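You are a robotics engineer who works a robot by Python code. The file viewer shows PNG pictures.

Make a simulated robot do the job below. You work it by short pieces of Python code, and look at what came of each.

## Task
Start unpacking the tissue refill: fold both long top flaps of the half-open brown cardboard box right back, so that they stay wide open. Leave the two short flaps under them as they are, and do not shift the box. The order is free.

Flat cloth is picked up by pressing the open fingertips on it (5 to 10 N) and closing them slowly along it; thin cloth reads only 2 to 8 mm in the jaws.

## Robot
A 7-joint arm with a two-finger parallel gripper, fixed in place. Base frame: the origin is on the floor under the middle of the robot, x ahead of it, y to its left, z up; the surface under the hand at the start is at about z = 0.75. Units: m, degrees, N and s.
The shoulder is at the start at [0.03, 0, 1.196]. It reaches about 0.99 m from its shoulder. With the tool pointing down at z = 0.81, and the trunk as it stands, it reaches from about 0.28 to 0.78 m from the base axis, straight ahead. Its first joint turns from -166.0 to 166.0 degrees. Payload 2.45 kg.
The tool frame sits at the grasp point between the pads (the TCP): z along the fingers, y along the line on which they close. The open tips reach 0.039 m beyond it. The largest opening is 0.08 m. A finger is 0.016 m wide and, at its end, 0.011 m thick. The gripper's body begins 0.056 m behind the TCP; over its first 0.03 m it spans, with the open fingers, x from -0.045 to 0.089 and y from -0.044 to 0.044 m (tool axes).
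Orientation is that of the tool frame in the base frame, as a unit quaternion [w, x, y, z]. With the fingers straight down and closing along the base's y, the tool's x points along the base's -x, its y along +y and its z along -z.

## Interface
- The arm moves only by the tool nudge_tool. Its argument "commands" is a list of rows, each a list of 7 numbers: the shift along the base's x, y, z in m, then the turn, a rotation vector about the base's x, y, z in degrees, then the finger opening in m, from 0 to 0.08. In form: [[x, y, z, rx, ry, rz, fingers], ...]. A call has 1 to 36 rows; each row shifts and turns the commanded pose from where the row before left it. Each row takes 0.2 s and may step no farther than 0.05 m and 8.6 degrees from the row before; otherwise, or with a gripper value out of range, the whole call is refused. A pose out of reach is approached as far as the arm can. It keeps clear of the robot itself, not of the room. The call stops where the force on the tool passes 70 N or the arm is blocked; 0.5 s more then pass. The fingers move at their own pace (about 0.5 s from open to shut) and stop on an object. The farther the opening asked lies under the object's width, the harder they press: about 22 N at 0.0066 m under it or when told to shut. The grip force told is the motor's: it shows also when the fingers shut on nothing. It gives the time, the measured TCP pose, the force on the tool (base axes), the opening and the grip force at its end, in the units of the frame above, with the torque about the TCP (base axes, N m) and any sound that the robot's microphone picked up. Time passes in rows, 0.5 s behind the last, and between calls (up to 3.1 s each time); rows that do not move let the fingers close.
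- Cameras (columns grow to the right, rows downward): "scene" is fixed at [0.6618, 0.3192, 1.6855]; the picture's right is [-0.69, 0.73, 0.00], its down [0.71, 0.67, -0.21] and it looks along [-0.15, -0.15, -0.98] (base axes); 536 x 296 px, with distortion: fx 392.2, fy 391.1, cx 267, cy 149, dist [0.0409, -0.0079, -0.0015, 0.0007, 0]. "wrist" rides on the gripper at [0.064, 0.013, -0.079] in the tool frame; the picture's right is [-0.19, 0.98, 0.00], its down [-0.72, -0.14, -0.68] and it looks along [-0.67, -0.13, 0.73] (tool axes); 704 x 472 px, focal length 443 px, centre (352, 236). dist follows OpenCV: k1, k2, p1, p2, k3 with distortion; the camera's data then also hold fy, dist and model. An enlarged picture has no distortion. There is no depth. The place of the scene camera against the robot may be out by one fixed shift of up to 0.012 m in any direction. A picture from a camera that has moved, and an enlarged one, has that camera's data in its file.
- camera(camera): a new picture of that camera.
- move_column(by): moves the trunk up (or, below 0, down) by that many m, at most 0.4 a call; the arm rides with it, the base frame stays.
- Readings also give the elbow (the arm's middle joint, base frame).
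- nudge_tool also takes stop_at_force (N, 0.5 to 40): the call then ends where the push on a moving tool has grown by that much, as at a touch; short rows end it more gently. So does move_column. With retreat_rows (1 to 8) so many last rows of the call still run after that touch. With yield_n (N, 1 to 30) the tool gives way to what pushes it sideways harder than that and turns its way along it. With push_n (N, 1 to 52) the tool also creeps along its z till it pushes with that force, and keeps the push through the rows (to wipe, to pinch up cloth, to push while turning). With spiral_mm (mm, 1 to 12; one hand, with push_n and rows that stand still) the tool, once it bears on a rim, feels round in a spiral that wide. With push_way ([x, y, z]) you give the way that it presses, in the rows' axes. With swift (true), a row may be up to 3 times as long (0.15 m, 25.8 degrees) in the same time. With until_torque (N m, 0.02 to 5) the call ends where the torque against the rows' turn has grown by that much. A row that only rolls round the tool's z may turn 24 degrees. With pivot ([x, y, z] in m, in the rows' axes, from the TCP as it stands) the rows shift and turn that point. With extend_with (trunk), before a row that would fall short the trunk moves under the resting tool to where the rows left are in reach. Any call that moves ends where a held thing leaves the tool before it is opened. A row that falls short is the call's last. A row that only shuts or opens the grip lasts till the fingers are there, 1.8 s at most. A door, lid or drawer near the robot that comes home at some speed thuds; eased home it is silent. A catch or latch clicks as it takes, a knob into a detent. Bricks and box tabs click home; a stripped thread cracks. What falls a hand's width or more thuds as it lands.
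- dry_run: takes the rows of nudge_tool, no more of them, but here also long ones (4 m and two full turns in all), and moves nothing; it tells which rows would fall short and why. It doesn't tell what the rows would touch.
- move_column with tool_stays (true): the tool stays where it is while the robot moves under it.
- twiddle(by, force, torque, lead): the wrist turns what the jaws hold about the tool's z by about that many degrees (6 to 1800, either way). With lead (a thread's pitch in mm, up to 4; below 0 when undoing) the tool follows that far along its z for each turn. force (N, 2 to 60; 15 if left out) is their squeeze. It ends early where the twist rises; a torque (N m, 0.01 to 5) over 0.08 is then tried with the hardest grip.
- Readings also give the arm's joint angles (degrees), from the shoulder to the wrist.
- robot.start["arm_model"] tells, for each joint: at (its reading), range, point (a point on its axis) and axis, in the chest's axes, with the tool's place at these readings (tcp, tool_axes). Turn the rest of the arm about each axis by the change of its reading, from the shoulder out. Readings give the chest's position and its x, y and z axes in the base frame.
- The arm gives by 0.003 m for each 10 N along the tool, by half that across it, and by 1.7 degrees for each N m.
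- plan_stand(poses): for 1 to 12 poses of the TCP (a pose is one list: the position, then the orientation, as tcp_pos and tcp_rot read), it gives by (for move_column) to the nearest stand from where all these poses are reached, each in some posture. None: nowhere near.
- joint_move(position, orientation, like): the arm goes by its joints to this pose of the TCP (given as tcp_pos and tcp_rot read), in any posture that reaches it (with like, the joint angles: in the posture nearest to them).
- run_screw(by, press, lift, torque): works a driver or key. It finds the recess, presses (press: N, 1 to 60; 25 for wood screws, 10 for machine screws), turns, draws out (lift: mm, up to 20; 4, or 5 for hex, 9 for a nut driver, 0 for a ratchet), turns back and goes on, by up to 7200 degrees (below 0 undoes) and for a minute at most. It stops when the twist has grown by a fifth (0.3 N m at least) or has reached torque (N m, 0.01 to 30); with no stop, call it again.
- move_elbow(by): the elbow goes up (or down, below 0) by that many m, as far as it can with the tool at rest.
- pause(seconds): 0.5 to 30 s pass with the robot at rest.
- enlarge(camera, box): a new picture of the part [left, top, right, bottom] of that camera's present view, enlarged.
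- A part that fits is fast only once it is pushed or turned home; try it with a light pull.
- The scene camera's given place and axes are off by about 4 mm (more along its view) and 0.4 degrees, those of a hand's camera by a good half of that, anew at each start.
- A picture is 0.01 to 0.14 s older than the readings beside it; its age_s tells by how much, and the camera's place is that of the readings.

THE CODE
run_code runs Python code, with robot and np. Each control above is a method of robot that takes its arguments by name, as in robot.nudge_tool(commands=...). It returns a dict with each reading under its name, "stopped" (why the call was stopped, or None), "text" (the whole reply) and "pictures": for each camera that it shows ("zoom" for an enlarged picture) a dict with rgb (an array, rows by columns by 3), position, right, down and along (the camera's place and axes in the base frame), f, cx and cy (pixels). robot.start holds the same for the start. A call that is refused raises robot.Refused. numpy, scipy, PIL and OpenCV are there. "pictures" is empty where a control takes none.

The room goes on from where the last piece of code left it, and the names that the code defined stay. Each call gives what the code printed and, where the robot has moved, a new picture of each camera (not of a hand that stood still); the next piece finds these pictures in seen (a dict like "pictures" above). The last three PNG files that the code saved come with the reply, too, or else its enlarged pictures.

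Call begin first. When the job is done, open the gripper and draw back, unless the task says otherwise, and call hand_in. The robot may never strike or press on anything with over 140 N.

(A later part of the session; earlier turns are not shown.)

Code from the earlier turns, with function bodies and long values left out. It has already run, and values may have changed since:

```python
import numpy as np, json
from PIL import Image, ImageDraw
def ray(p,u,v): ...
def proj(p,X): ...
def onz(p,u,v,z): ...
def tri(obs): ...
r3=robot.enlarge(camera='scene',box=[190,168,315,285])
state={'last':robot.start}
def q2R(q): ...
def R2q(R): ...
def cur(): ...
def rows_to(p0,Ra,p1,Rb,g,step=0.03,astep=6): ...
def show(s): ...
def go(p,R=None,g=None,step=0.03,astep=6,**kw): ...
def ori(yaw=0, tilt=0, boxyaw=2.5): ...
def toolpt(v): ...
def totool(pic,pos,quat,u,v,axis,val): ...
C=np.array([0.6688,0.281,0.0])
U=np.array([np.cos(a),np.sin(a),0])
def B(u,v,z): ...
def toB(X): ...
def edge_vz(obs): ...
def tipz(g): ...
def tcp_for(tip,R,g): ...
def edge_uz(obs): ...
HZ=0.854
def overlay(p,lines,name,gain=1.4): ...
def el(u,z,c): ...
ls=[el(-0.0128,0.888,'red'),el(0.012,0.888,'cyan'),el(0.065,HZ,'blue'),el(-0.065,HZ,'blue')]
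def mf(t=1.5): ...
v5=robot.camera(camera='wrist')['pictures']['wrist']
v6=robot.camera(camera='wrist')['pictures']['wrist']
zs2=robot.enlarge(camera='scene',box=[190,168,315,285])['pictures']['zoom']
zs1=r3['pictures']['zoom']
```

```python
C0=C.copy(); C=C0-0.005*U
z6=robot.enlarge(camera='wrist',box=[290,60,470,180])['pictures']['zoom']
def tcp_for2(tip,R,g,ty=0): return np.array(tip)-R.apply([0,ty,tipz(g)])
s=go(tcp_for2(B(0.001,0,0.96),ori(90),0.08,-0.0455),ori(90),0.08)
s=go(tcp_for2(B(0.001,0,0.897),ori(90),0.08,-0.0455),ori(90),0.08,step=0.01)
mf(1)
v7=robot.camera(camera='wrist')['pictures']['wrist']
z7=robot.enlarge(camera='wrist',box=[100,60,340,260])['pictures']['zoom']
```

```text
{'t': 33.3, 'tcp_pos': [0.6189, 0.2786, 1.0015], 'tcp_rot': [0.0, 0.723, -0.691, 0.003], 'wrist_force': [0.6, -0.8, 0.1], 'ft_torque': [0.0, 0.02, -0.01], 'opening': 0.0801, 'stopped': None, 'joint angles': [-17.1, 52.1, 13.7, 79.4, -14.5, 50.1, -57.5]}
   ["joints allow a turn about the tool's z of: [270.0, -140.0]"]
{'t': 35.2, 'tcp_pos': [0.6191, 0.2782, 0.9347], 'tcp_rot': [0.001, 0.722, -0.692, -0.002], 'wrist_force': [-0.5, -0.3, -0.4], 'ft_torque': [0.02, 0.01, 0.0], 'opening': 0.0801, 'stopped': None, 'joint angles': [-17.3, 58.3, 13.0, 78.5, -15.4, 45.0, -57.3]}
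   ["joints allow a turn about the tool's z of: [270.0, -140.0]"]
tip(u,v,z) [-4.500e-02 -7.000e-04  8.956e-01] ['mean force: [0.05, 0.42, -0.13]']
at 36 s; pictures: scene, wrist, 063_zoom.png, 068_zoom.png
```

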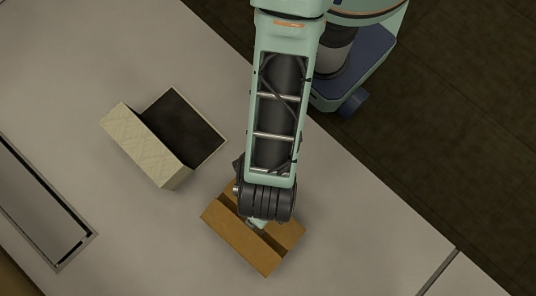

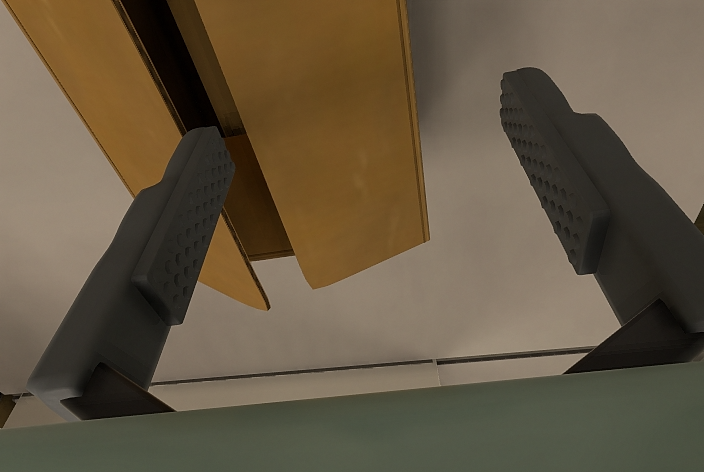

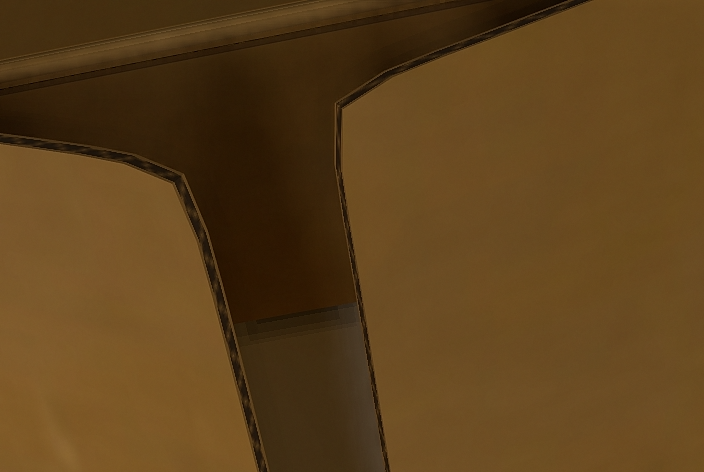

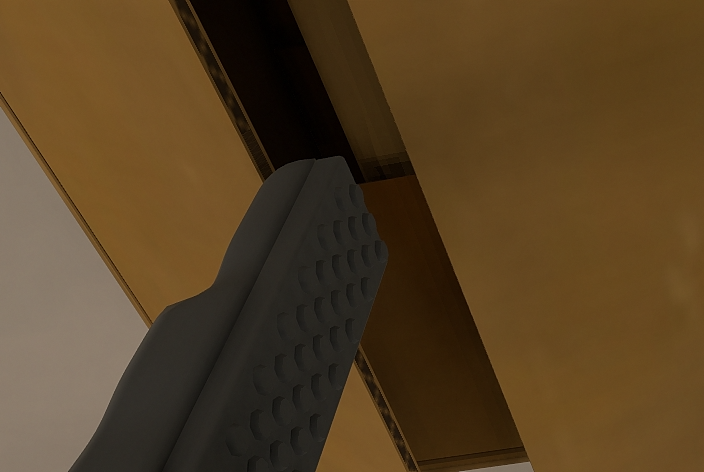

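```python
print('far lower',edge_uz([(z7,232,90),(z6,245,385),(v5,352,124)]),edge_uz([(z7,232,90),(z6,245,385)]))
print('far upper',edge_uz([(z7,217,90),(z6,235,385)]))
print('near upper',edge_uz([(z7,383,90),(z6,372,385)]),edge_uz([(z7,383,90),(z6,372,385),(v5,352,67)]))
print('far hinge',edge_uz([(v7,70,101),(v6,282,200)]),'near hinge',edge_uz([(v7,418,120),(v6,489,150)]))
s=state['last']; p,R=cur()
for u,v in [(343,157),(315,160),(280,168),(263,185),(213,287),(168,307)]:
    t=totool(z7,s['tcp_pos'],s['tcp_rot'],u,v,0,0.008); print(t,toB(p+R.apply(t)))
t=totool(z7,s['tcp_pos'],s['tcp_rot'],387,255,0,-0.008); print(t,toB(p+R.apply(t)))
```

```text
far lower [0.0098 0.8868] [0.0106 0.8817]
far upper [0.0116 0.8834]
near upper [-0.0057  0.8722] [-0.0062  0.8796]
far hinge [0.0669 0.8483] near hinge [-0.0679  0.8438]
[ 0.008  -0.0379  0.0363] [-0.0071 -0.0087  0.8981]
[ 0.008  -0.0417  0.0368] [-0.0033 -0.0087  0.8976]
[ 0.008  -0.0462  0.0364] [ 0.0012 -0.0087  0.898 ]
[ 0.008  -0.0473  0.0327] [ 0.0023 -0.0087  0.9017]
[ 0.008  -0.0467  0.0117] [ 0.0018 -0.0088  0.9227]
[ 0.008  -0.0509  0.0093] [ 0.006  -0.0088  0.9251]
[-0.008  -0.0389  0.0386] [-0.0061  0.0073  0.8958]
at 36 s; pictures: none, as the robot has not moved
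```

```python
def fing(ty=-0.0455):
    p,R=cur(); return toB(p+R.apply([0,ty,tipz(state['last']['opening'])]))
s=go(tcp_for2(B(0.0037,0,0.895),ori(90),0.08,-0.0455),ori(90),0.08,step=0.002)
mf(0.5);print(fing())
s=go(tcp_for2(B(0.0037,0,0.880),ori(90),0.08,-0.0455),ori(90),0.08,step=0.003)
mf(1);print(fing())
ls=[el(-0.0066,0.8795,'red'),el(0.0098,0.8866,'cyan'),el(0.064,HZ,'blue'),el(-0.066,HZ,'blue')]
overlay(v7,ls,'a.png')
overlay(robot.camera(camera='wrist')['pictures']['wrist'],ls,'b.png')
```

```text
{'t': 36.9, 'tcp_pos': [0.6217, 0.2791, 0.9339], 'tcp_rot': [0.001, 0.723, -0.691, 0.002], 'wrist_force': [-0.7, -0.9, -0.9], 'ft_torque': [-0.02, 0.02, 0.0], 'opening': 0.0801, 'stopped': None, 'joint angles': [-17.7, 58.6, 12.7, 77.8, -15.7, 45.2, -57.0]}
   ["joints allow a turn about the tool's z of: [270.0, -140.0]"]
tip(u,v,z) [-4.200e-02 -1.000e-04  8.946e-01] ['mean force: [0.09, -0.01, 0.09]']
[ 0.0035 -0.      0.8946]
{'t': 38.8, 'tcp_pos': [0.6236, 0.2806, 0.9177], 'tcp_rot': [0.0, 0.722, -0.692, -0.002], 'wrist_force': [-0.9, 0.0, 0.3], 'ft_torque': [0.03, -0.01, -0.01], 'opening': 0.0801, 'stopped': None, 'joint angles': [-17.6, 60.3, 12.8, 77.1, -15.6, 44.5, -57.2]}
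   ["joints allow a turn about the tool's z of: [270.0, -140.0]"]
tip(u,v,z) [-0.0404  0.0018  0.8787] ['mean force: [-0.13, -0.2, -0.33]']
[0.0051 0.0017 0.8785]
at 40 s; pictures: scene, wrist, a.png, b.png
```

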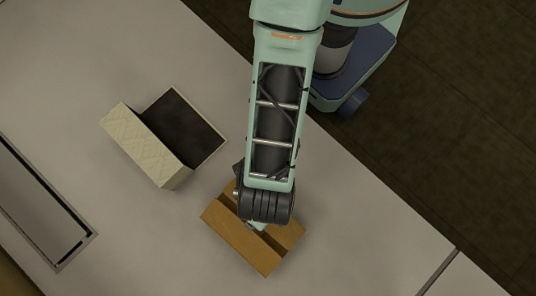

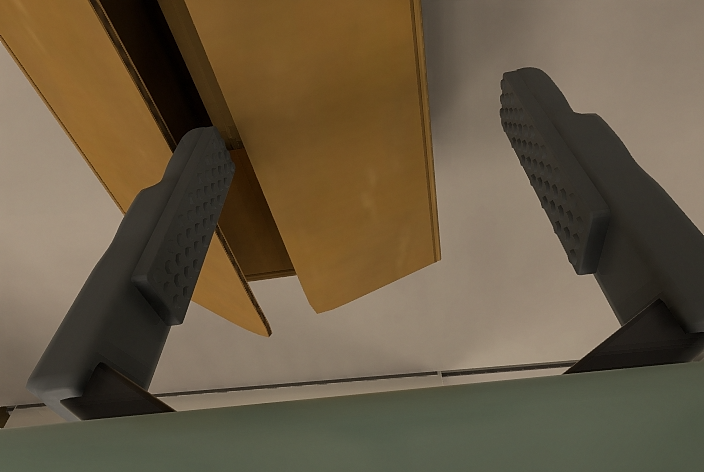

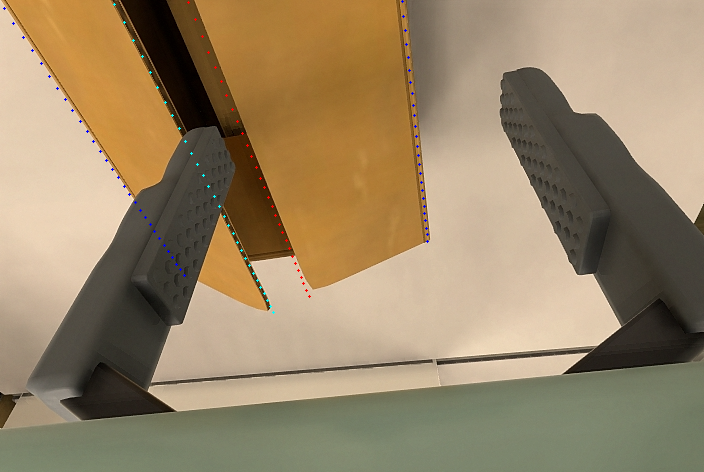

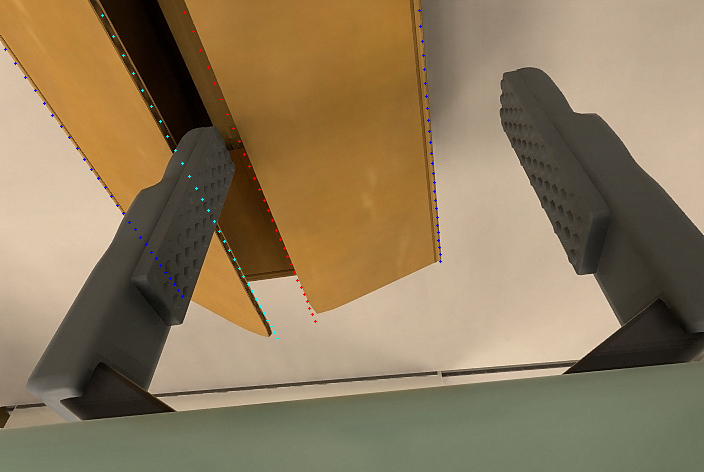

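```python
def path(poses,g=None,**kw):
    if g is None: g=state['g']
    state['g']=g
    p0,Ra=cur(); rows=[]
    for p1,Rb in poses:
        rows+=rows_to(p0,Ra,p1,Rb,g,step=0.004,astep=3); p0,Ra=np.array(p1),Rb
    for i in range(0,len(rows),36):
        s=robot.nudge_tool(commands=rows[i:i+36],**kw); state['last']=s
        if s['stopped']: break
    show(s); return s
HU=0.063;HZ=0.853;L=0.063
def farA(th):
    t=np.radians(th); ov=np.interp(th,[32,90],[0.018,0.010])
    return tcp_for2(B(HU-L*np.cos(t)-0.003,0,HZ+L*np.sin(t)-ov),ori(90),0.08,-0.0455),ori(90)
s=go(tcp_for2(B(0.004,0,0.869),ori(90),0.08,-0.0455),ori(90),0.08,step=0.003)
print(fing())
s=path([farA(t) for t in np.arange(32,56,2.5)])
mf(2);print(fing())
def farl(th,c='cyan',r=L): return el(HU-r*np.cos(np.radians(th)),HZ+r*np.sin(np.radians(th)),c)
def nearl(th,c='red',r=L): return el(-HU-0.001+r*np.cos(np.radians(th)),HZ+r*np.sin(np.radians(th)),c)
base=[el(0.064,0.854,'blue'),el(-0.066,0.854,'blue')]
overlay(robot.camera(camera='wrist')['pictures']['wrist'],base+[farl(54.5),ls[0]],'b.png')
```

```text
{'t': 41.0, 'tcp_pos': [0.6215, 0.2784, 0.9099], 'tcp_rot': [0.001, 0.723, -0.691, 0.001], 'wrist_force': [0.3, 0.1, -0.4], 'ft_torque': [0.0, -0.03, 0.0], 'opening': 0.0801, 'stopped': None, 'joint angles': [-17.8, 61.0, 12.3, 77.3, -16.1, 43.5, -56.9]}
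   ["joints allow a turn about the tool's z of: [270.0, -140.0]"]
[ 3.100e-03 -6.000e-04  8.709e-01]
{'t': 43.6, 'tcp_pos': [0.6415, 0.279, 0.9292], 'tcp_rot': [-0.003, 0.723, -0.691, 0.002], 'wrist_force': [-1.1, -0.9, 0.6], 'ft_torque': [0.03, -0.01, 0.01], 'opening': 0.0801, 'stopped': None, 'joint angles': [-17.1, 61.2, 13.0, 73.3, -15.7, 46.8, -58.2]}
   ["joints allow a turn about the tool's z of: [270.0, -130.0]"]
tip(u,v,z) [-2.190e-02 -7.000e-04  8.902e-01] ['mean force: [-0.27, -0.06, 0.03]']
[ 2.360e-02 -6.000e-04  8.905e-01]
at 46 s; pictures: scene, wrist, b.png
```

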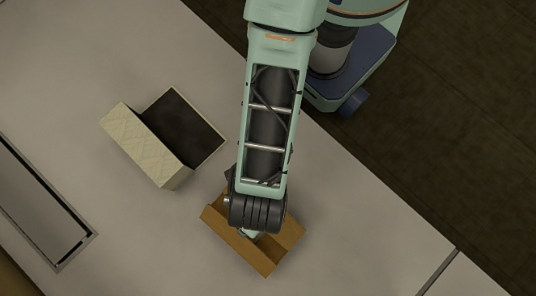

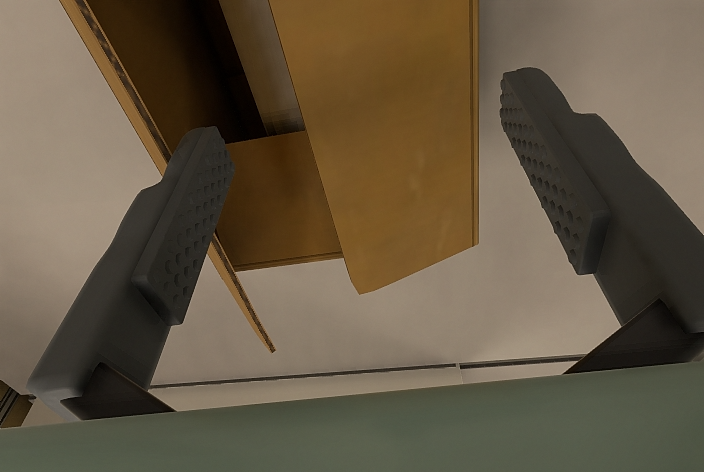

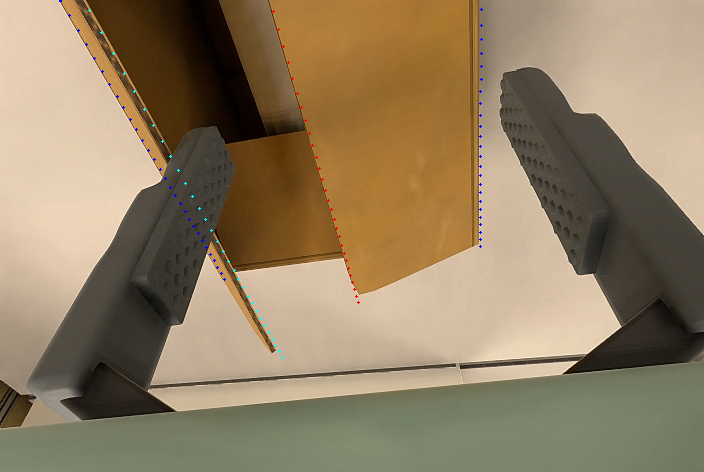

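```python
s=path([farA(t) for t in np.arange(57,96,2.5)])
mf(2);print(fing())
overlay(robot.camera(camera='wrist')['pictures']['wrist'],base+[farl(94.5),ls[0]],'b.png')
ref=[(235,13),(400,160),(298,281),(131,128)]
def scn(name='c.png'):
    z=robot.enlarge(camera='scene',box=[190,168,315,285])['pictures']['zoom']
    im=Image.fromarray(np.clip(z['rgb'].astype(float)*1.6,0,255).astype(np.uint8)).resize((1072,588),Image.LANCZOS); d=ImageDraw.Draw(im)
    for x,y in ref: d.ellipse([2*x-2,2*y-2,2*x+2,2*y+2],fill='red')
    im.save(name); return z
scn()
```

```text
{'t': 49.2, 'tcp_pos': [0.682, 0.2818, 0.9429], 'tcp_rot': [0.001, 0.723, -0.691, -0.003], 'wrist_force': [-0.8, -0.4, 0.2], 'ft_torque': [0.03, 0.01, 0.0], 'opening': 0.0801, 'stopped': None, 'joint angles': [-16.5, 65.6, 13.9, 60.7, -15.1, 55.5, -61.4]}
   ["joints allow a turn about the tool's z of: [270.0, -130.0]"]
tip(u,v,z) [1.80e-02 3.00e-04 9.04e-01] ['mean force: [-0.09, -0.03, -0.07]']
[6.350e-02 4.000e-04 9.037e-01]
at 51 s; pictures: scene, wrist, b.png, c.png
```

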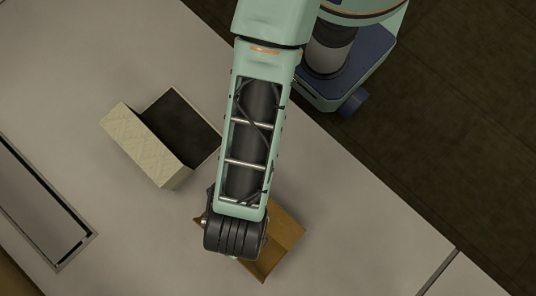

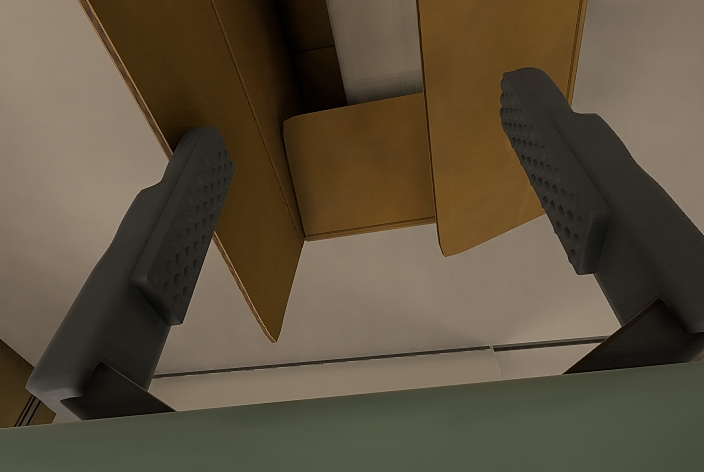

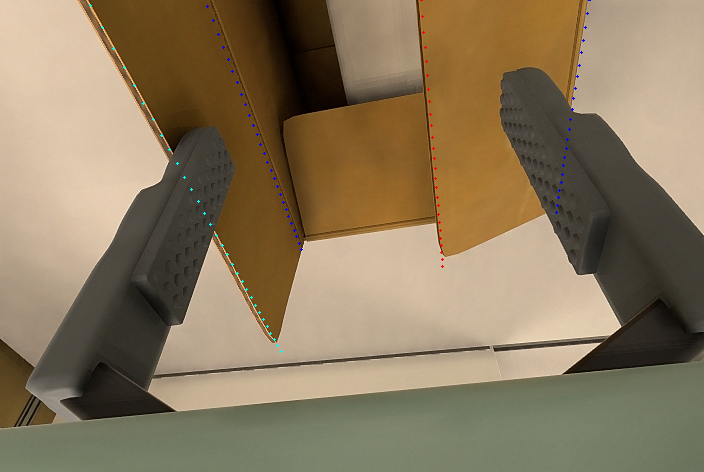

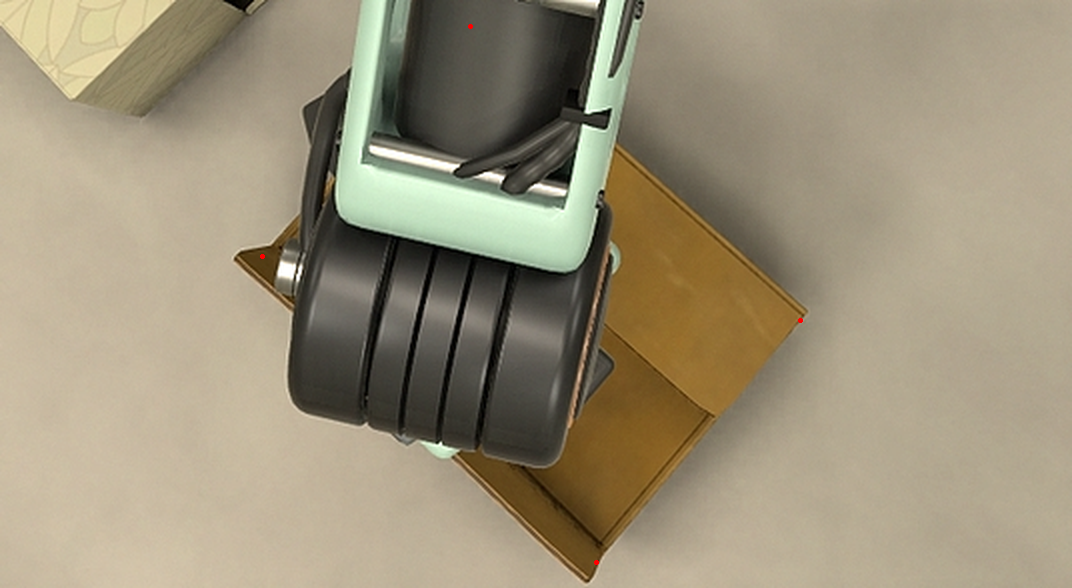

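```python
def A(u,z,v=0): return tcp_for2(B(u,v,z),ori(90),0.08,-0.0455),ori(90)
s=path([A(0.009,0.904)])
s=path([A(0.009,0.857)])
mf(1);print(fing())
w=robot.camera(camera='wrist')['pictures']['wrist']
overlay(w,base+[farl(94.5),farl(85,'green'),farl(75,'yellow'),ls[0]],'b.png')
```

```text
{'t': 54.4, 'tcp_pos': [0.628, 0.2772, 0.9417], 'tcp_rot': [0.0, 0.721, -0.693, 0.0], 'wrist_force': [-0.2, 1.3, 1.0], 'ft_torque': [0.0, -0.01, -0.02], 'opening': 0.0801, 'stopped': None, 'joint angles': [-17.2, 58.5, 13.1, 76.5, -15.6, 46.7, -57.2]}
   ["joints allow a turn about the tool's z of: [270.0, -140.0]"]
{'t': 57.2, 'tcp_pos': [0.6285, 0.2821, 0.8972], 'tcp_rot': [0.001, 0.721, -0.693, 0.0], 'wrist_force': [-0.3, -0.4, 0.1], 'ft_torque': [-0.02, 0.01, -0.02], 'opening': 0.0801, 'stopped': None, 'joint angles': [-18.0, 63.0, 12.4, 74.8, -16.3, 43.9, -56.6]}
   ["joints allow a turn about the tool's z of: [270.0, -140.0]"]
tip(u,v,z) [-0.0351  0.0026  0.8579] ['mean force: [-0.22, 0.22, 0.1]']
[0.0104 0.0024 0.8579]
at 58 s; pictures: scene, wrist, b.png
```

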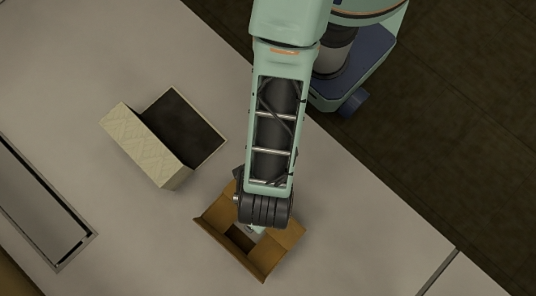

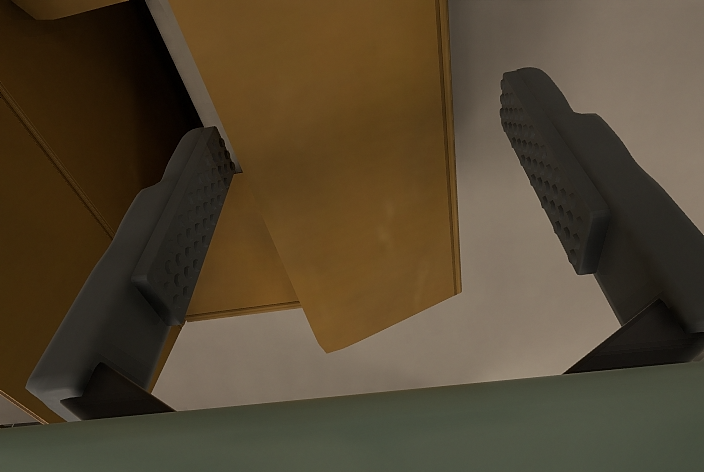

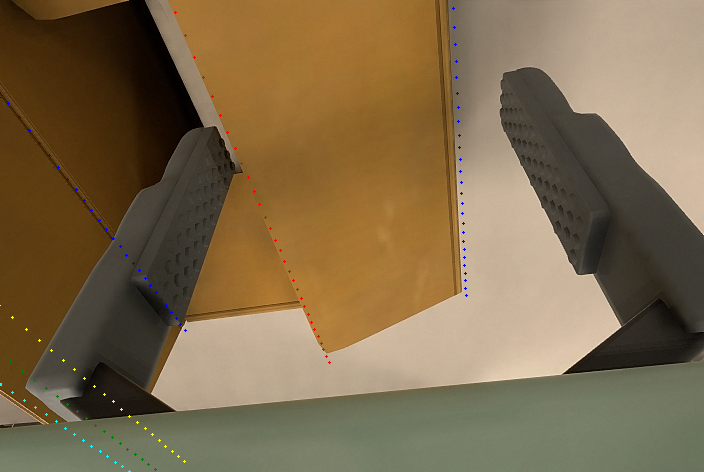

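```python
def nearA(th):
    t=np.radians(th); ov=np.interp(th,[24,50,90],[0.021,0.015,0.010])
    return A(-HU+L*np.cos(t)+0.007,HZ+L*np.sin(t)-ov)
s=path([A(0.006,0.857)]+[nearA(t) for t in np.arange(22,56,2.5)])
mf(2);print(fing())
w=robot.camera(camera='wrist')['pictures']['wrist']
overlay(w,base+[nearl(54.5)],'b.png'); z=scn()
```

```text
{'t': 61.9, 'tcp_pos': [0.5975, 0.2773, 0.9291], 'tcp_rot': [0.001, 0.723, -0.691, 0.001], 'wrist_force': [0.1, 0.5, 0.2], 'ft_torque': [0.02, -0.02, 0.02], 'opening': 0.0801, 'stopped': None, 'joint angles': [-18.7, 56.5, 11.4, 83.5, -14.6, 41.5, -56.5]}
   ["joints allow a turn about the tool's z of: [280.0, -140.0]"]
tip(u,v,z) [-6.650e-02 -8.000e-04  8.899e-01] ['mean force: [-0.09, 0.16, 0.06]']
[-2.100e-02 -7.000e-04  8.897e-01]
at 64 s; pictures: scene, wrist, b.png, c.png
```

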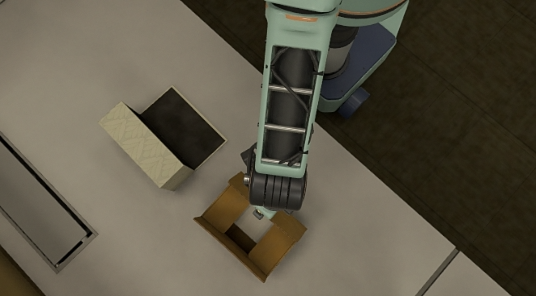

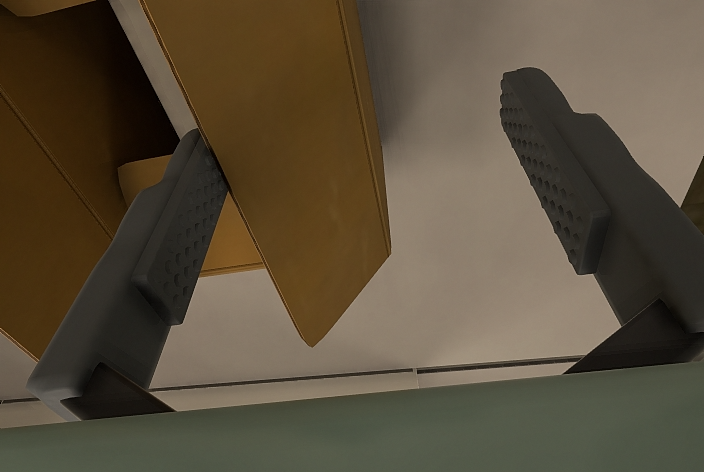

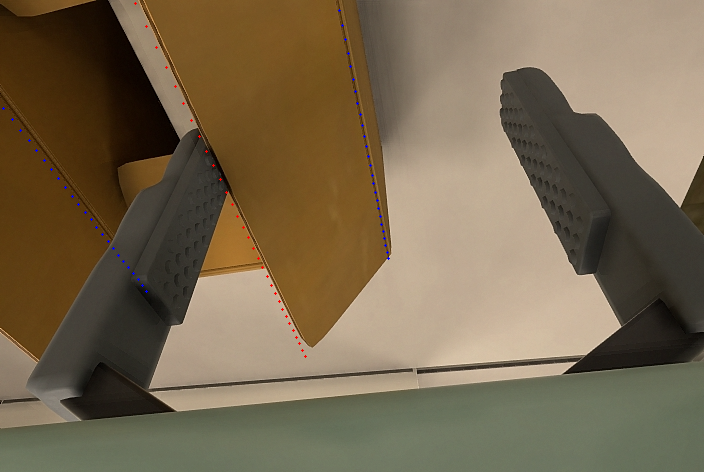

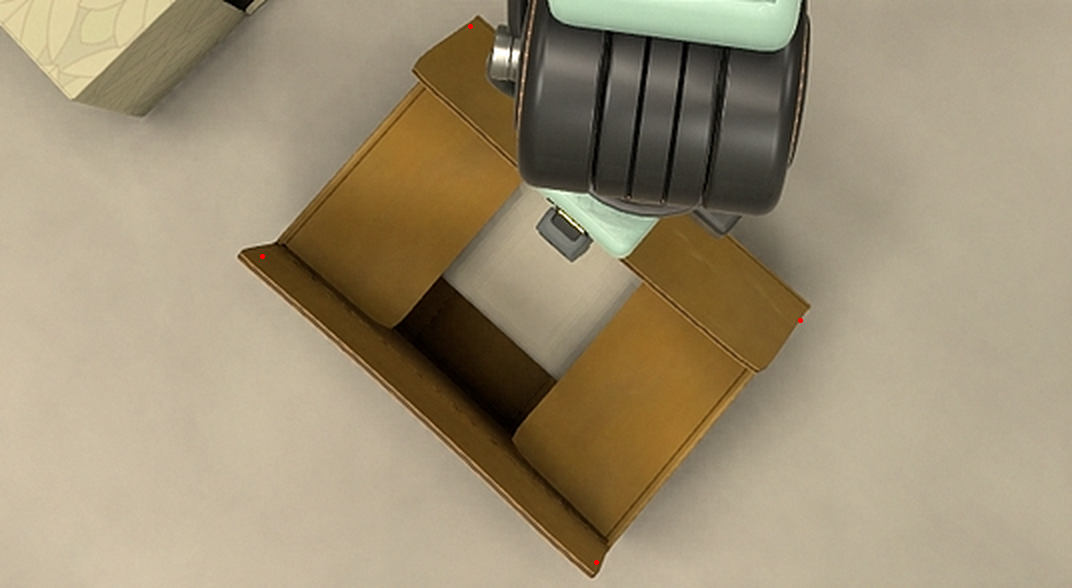

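```python
HN=-0.0655
def nearA(th,r=0.055):
    t=np.radians(th)
    if th<=90:
        ov=np.interp(th,[24,55,90],[0.021,0.0145,0.008])
        return A(HN+L*np.cos(t)+0.0065,HZ+L*np.sin(t)-ov)
    n=np.array([np.sin(t),-np.cos(t)]); e=np.array([np.cos(t),np.sin(t)])
    if th<=180:
        c=r*e+0.001*n; return A(HN+c[0]+0.0055,HZ+c[1])
    c=(r-0.0085)*e+0.001*n; return A(HN+c[0]-0.003,HZ+c[1])
s=path([nearA(t) for t in np.arange(54,101,2.0)])
mf(1.5);print(fing())
w=robot.camera(camera='wrist')['pictures']['wrist']
def nearl(th,c='red',r=L): return el(HN+r*np.cos(np.radians(th)),HZ+r*np.sin(np.radians(th)),c)
overlay(w,base+[nearl(100)],'b.png'); z=scn()
```

```text
{'t': 68.9, 'tcp_pos': [0.5511, 0.2759, 0.9463], 'tcp_rot': [-0.003, 0.723, -0.69, 0.001], 'wrist_force': [-0.6, 0.4, 0.0], 'ft_torque': [-0.01, -0.02, -0.03], 'opening': 0.0801, 'stopped': None, 'joint angles': [-19.8, 50.3, 11.4, 94.2, -14.7, 36.6, -53.7]}
   ["joints allow a turn about the tool's z of: [280.0, -150.0]"]
tip(u,v,z) [-1.131e-01  2.000e-04  9.071e-01] ['mean force: [-0.07, -0.2, -0.16]']
[-6.760e-02  3.000e-04  9.073e-01]
at 70 s; pictures: scene, wrist, b.png, c.png
```

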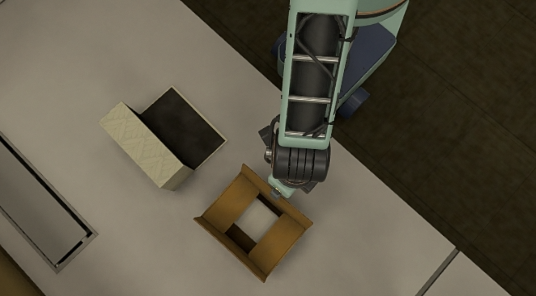

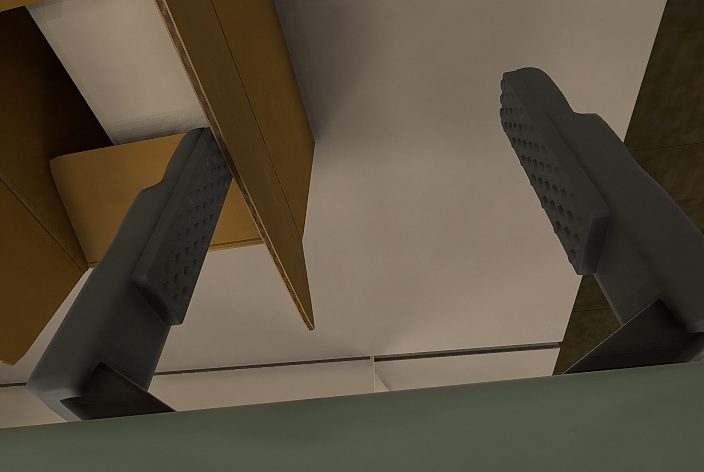

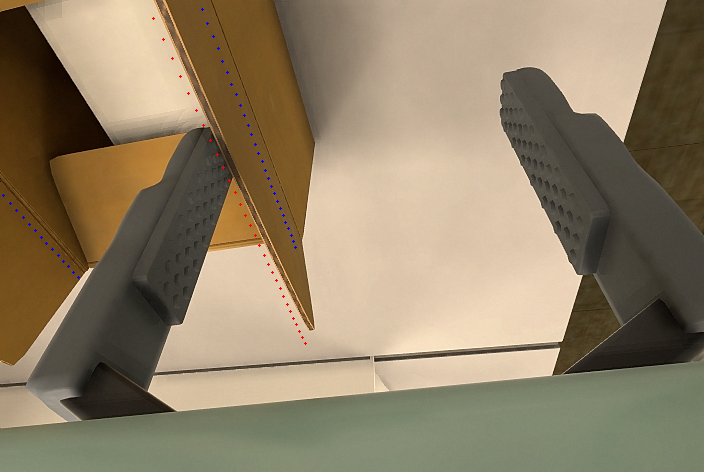

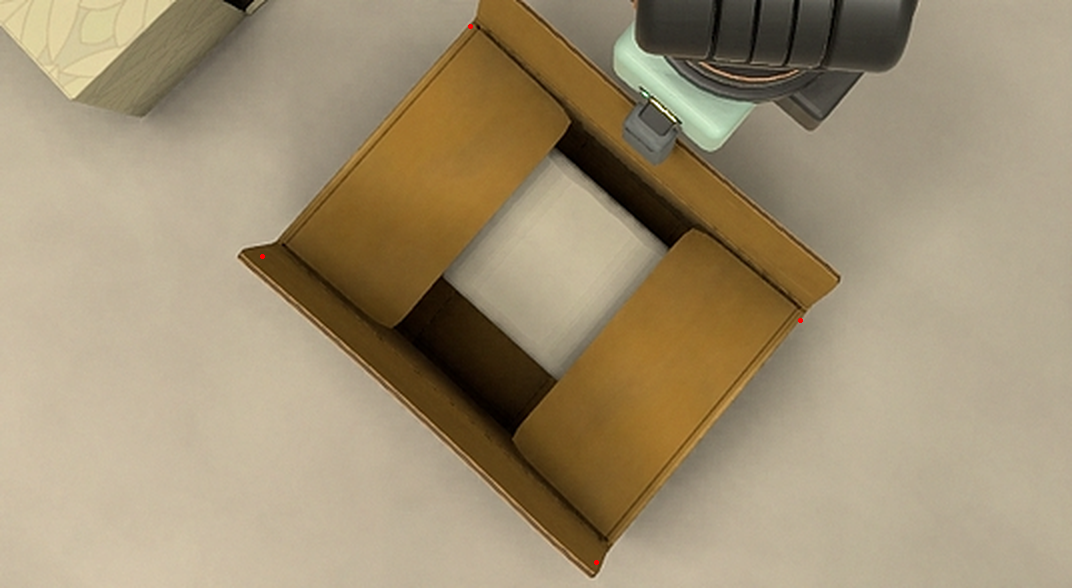

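```python
HN=-0.0665; HZ=0.852
s=path([nearA(t,0.053) for t in np.arange(100,161,2.0)])
mf(1.5);print(fing())
w=robot.camera(camera='wrist')['pictures']['wrist']
overlay(w,base+[nearl(160)],'b.png'); z=scn()
```

```text
{'t': 77.2, 'tcp_pos': [0.5077, 0.2724, 0.9097], 'tcp_rot': [0.0, 0.721, -0.692, 0.001], 'wrist_force': [0.1, -0.2, 0.3], 'ft_torque': [-0.02, 0.04, -0.01], 'opening': 0.0801, 'stopped': None, 'joint angles': [-22.5, 50.9, 9.6, 101.4, -15.7, 29.0, -49.9]}
   ["joints allow a turn about the tool's z of: [280.0, -160.0]"]
tip(u,v,z) [-0.1566 -0.0013  0.8709] ['mean force: [0.23, -0.01, -0.07]']
[-0.1111 -0.0014  0.8709]
at 79 s; pictures: scene, wrist, b.png, c.png
```

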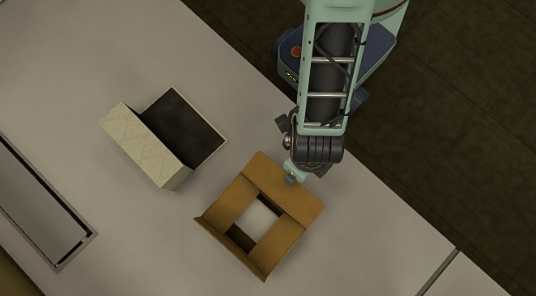

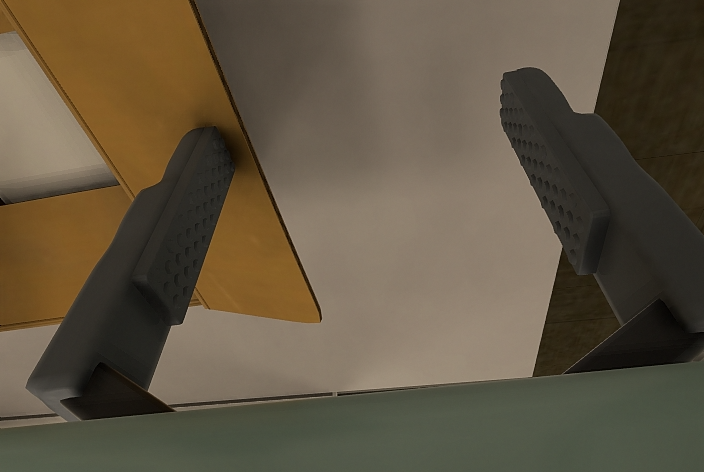

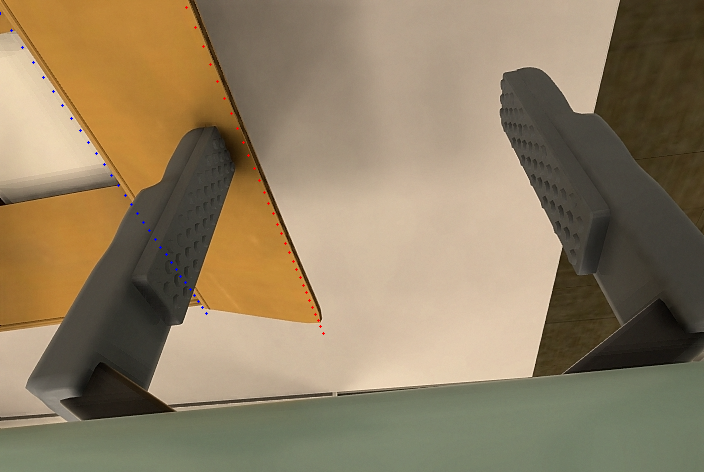

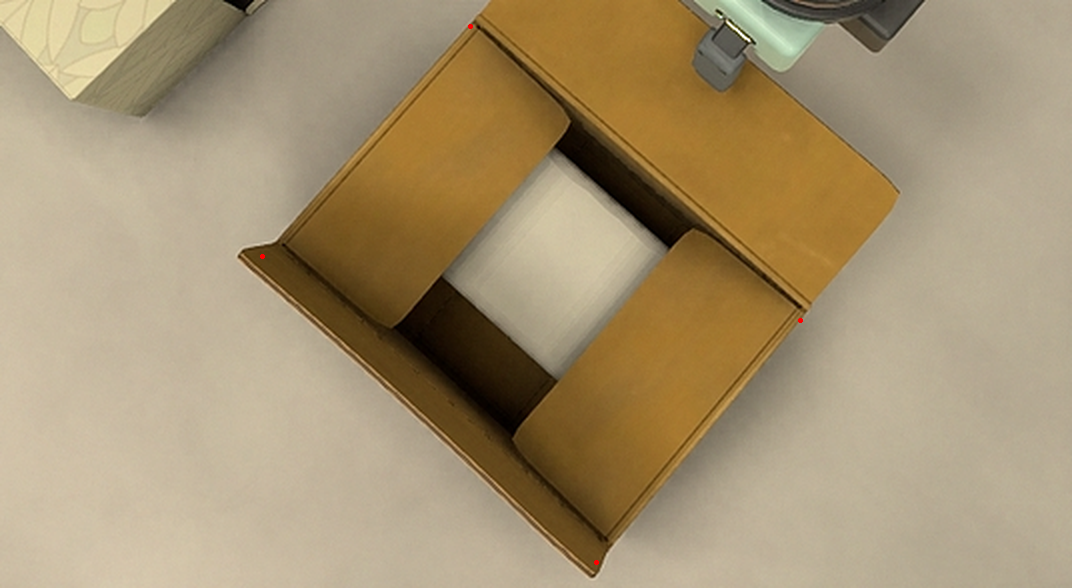

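```python
s=path([nearA(t,0.053) for t in np.arange(162,187,2.0)])
mf(1.5);print(fing())
w=robot.camera(camera='wrist')['pictures']['wrist']
overlay(w,base+[nearl(186)],'b.png'); z=scn()
```

```text
{'t': 81.7, 'tcp_pos': [0.5052, 0.2746, 0.8872], 'tcp_rot': [0.0, 0.721, -0.692, 0.001], 'wrist_force': [0.4, -1.0, 1.7], 'ft_torque': [0.0, -0.02, 0.02], 'opening': 0.0795, 'stopped': None, 'joint angles': [-23.3, 53.3, 9.0, 100.9, -16.2, 27.1, -49.2]}
   ["joints allow a turn about the tool's z of: [280.0, -160.0]"]
tip(u,v,z) [-1.587e-01  6.000e-04  8.484e-01] ['mean force: [-0.22, 0.12, 0.63]']
[-1.132e-01  5.000e-04  8.485e-01]
at 83 s; pictures: scene, wrist, b.png, c.png
```

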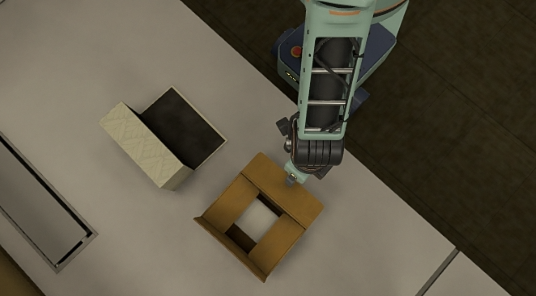

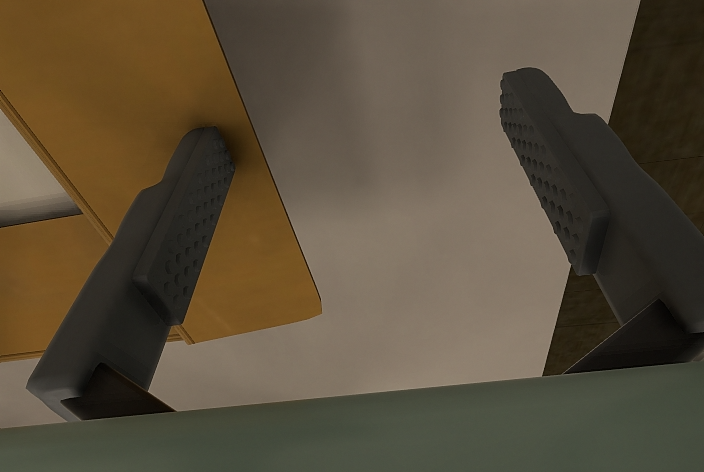

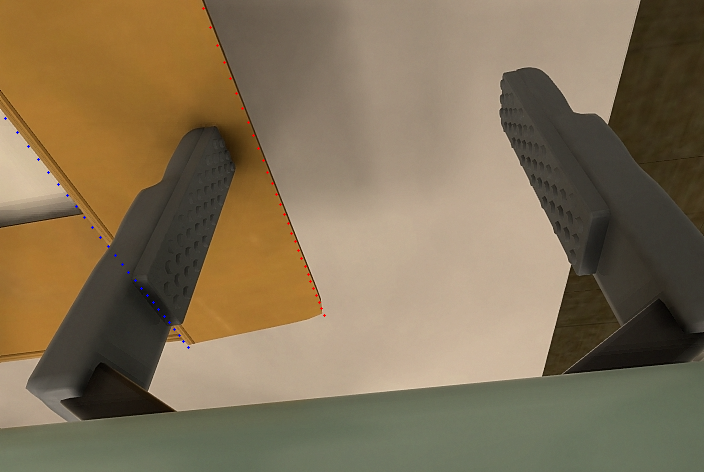

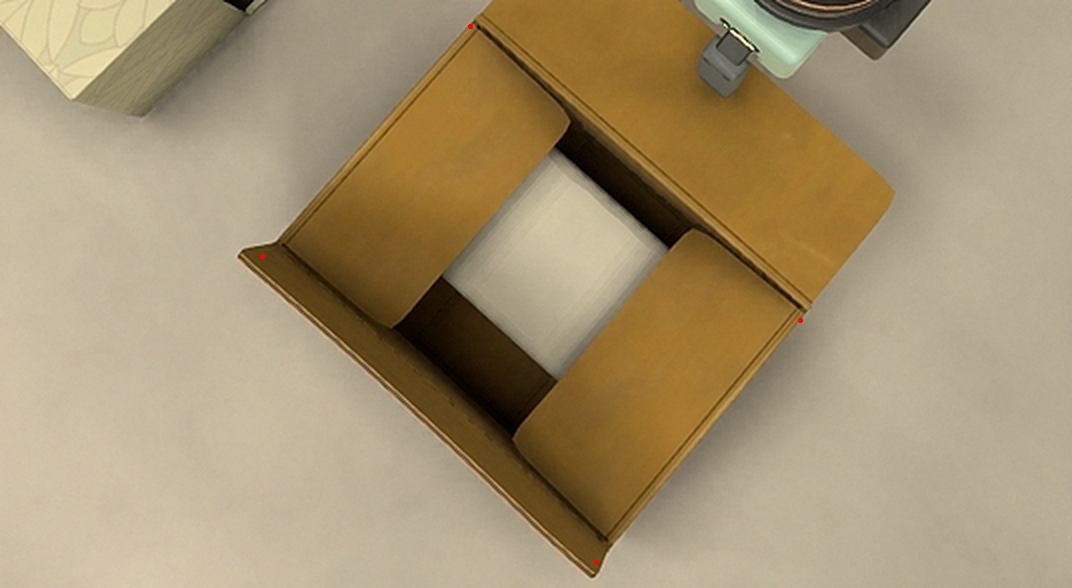

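```python
for th0,th1 in [(186,194),(194,202)]:
    s=path([nearA(t,0.053) for t in np.arange(th0,th1+1,2.0)])
    s=mf(2);print(fing())
    f=[l for l in s['text'].split('\n') if 'mean' in l][0]; f=np.array(json.loads(f.split(':')[1]))
    if np.linalg.norm(f)>1.0: break
w=robot.camera(camera='wrist')['pictures']['wrist']
overlay(w,base+[nearl(th1)],'b.png'); z=scn()
```

```text
{'t': 84.4, 'tcp_pos': [0.5034, 0.2748, 0.8864], 'tcp_rot': [-0.003, 0.725, -0.689, 0.0], 'wrist_force': [-2.4, 0.1, 9.8], 'ft_torque': [0.0, -0.29, 0.0], 'opening': 0.0781, 'stopped': None, 'joint angles': [-22.9, 53.5, 9.3, 101.0, -16.4, 26.4, -49.7]}
   ["joints allow a turn about the tool's z of: [280.0, -160.0]"]
tip(u,v,z) [-0.1604  0.0013  0.8476] ['mean force: [-3.06, -0.45, 8.59]']
[-0.1149  0.0015  0.8478]
at 86 s; pictures: scene, wrist, b.png, c.png
```

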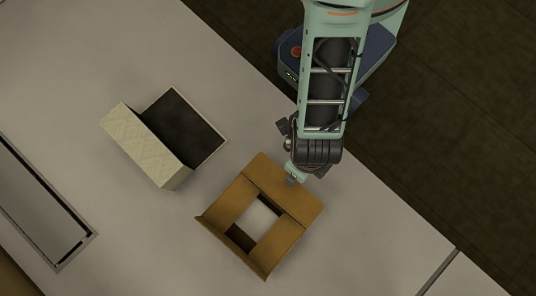

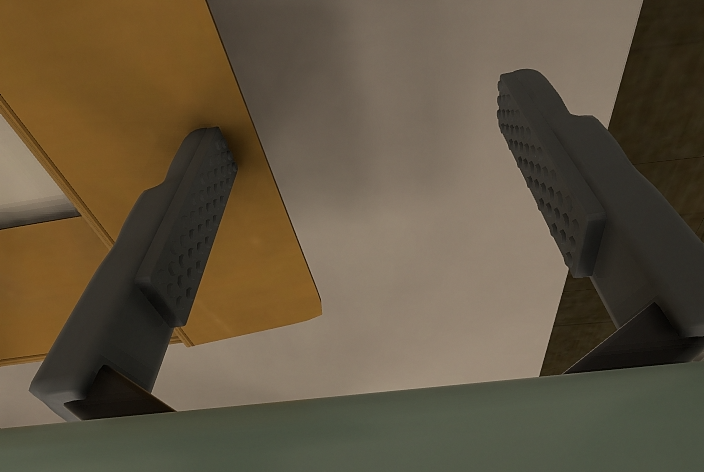

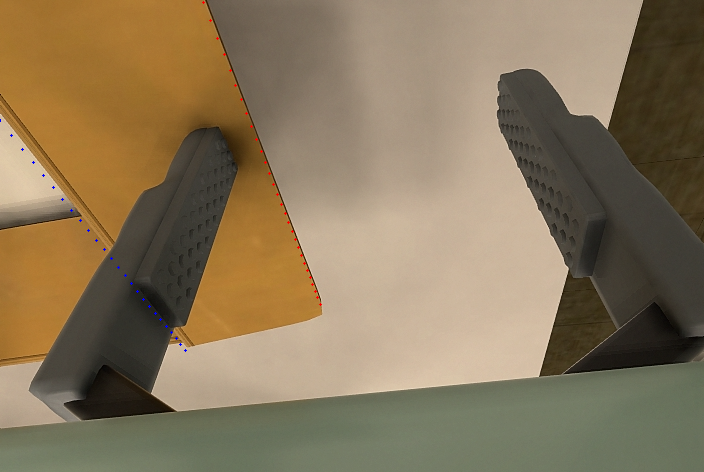

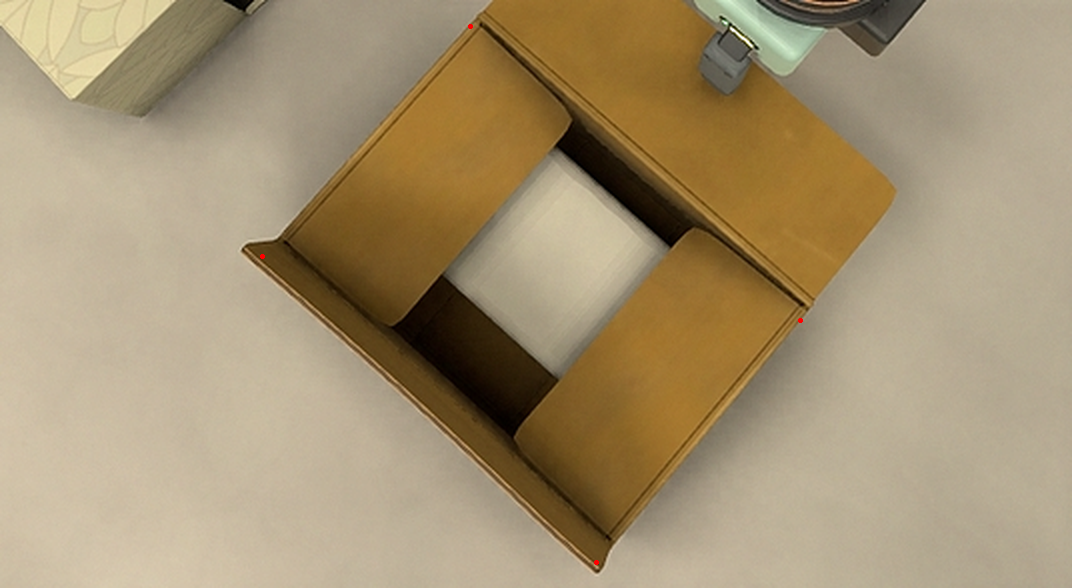

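```python
s=robot.nudge_tool(commands=[[0,0,0.0015,0,0,0,0.08]]*8+[[0,0,0.004,0,0,0,0.08]]*8); state['last']=s; show(s)
mf(2);print(fing())
w=robot.camera(camera='wrist')['pictures']['wrist']
overlay(w,base+[nearl(185),nearl(170,'green')],'b.png'); z=scn()
```

```text
{'t': 89.9, 'tcp_pos': [0.5041, 0.272, 0.9271], 'tcp_rot': [0.001, 0.725, -0.689, -0.004], 'wrist_force': [-0.1, -0.4, 0.8], 'ft_torque': [0.01, 0.01, 0.01], 'opening': 0.08, 'stopped': None, 'joint angles': [-21.5, 49.0, 10.9, 102.3, -15.6, 30.3, -50.5]}
   ["joints allow a turn about the tool's z of: [280.0, -160.0]"]
tip(u,v,z) [-0.1599 -0.0016  0.8886] ['mean force: [0.06, 0.0, 0.22]']
[-0.1144 -0.0012  0.8883]
at 92 s; pictures: scene, wrist, b.png, c.png
```

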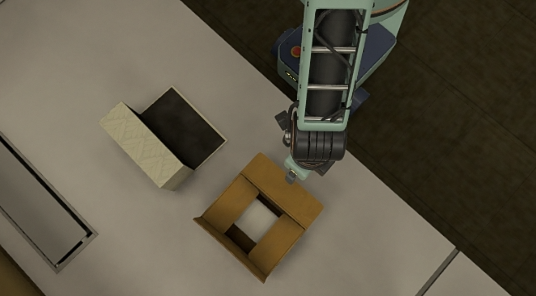

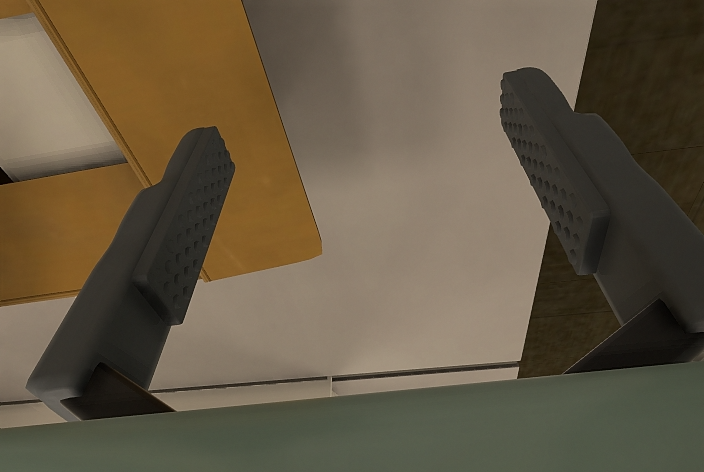

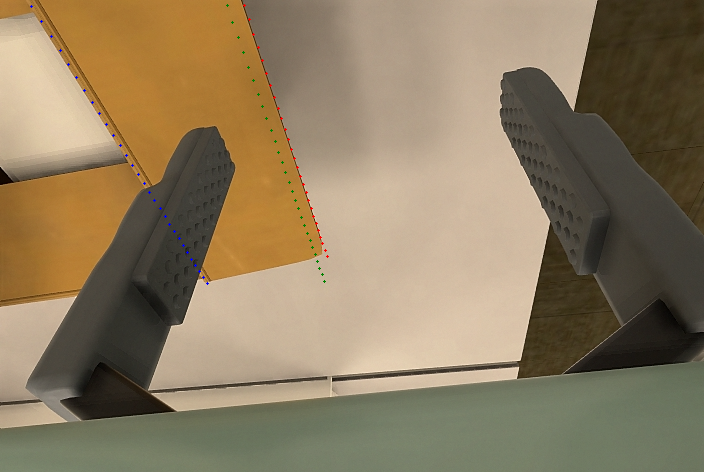

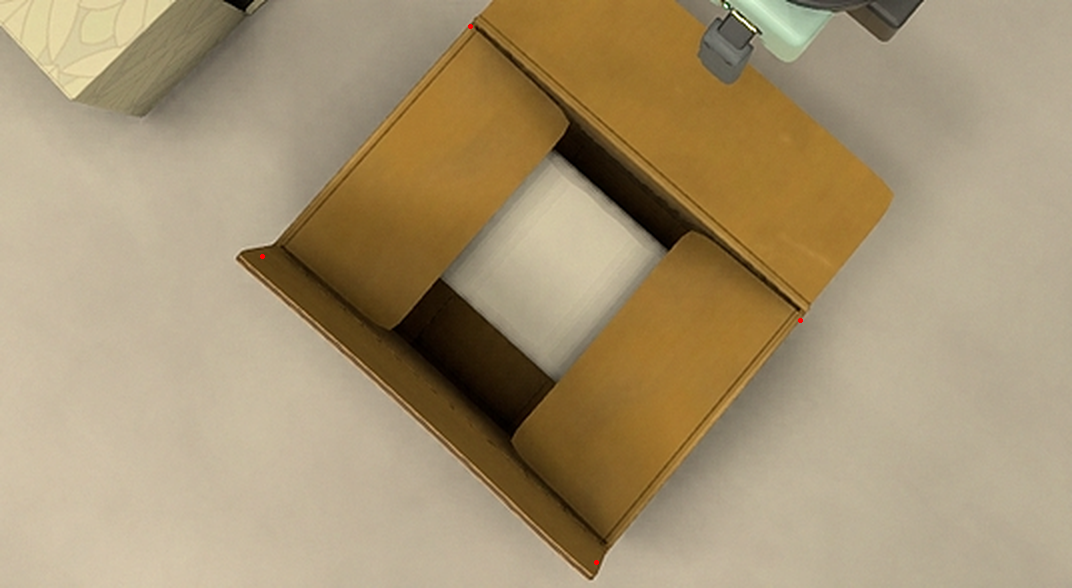

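```python
HF=0.062
RT=ori(90,12)
def tipc(u,z,R=RT): return B(u,0,z)-R.apply([0,-0.0448,0.0338]),R
def farB(th,r=0.051):
    t=np.radians(th); e=np.array([-np.cos(t),np.sin(t)]); n=np.array([-np.sin(t),-np.cos(t)])
    c=r*e+0.0065*n; return tipc(HF+c[0],HZ+c[1])
p0,Ra=cur(); rows=[]
for p1,Rb in [tipc(-0.11,0.935),tipc(0.035,0.935),tipc(0.035,0.904)]+[farB(t) for t in range(90,181,10)]:
    rows+=rows_to(p0,Ra,p1,Rb,0.08,step=0.05,astep=8); p0,Ra=np.array(p1),Rb
print(robot.dry_run(commands=rows)['text'])
```

```text
every row is in reach
at 92 s; pictures: scene, wrist
```

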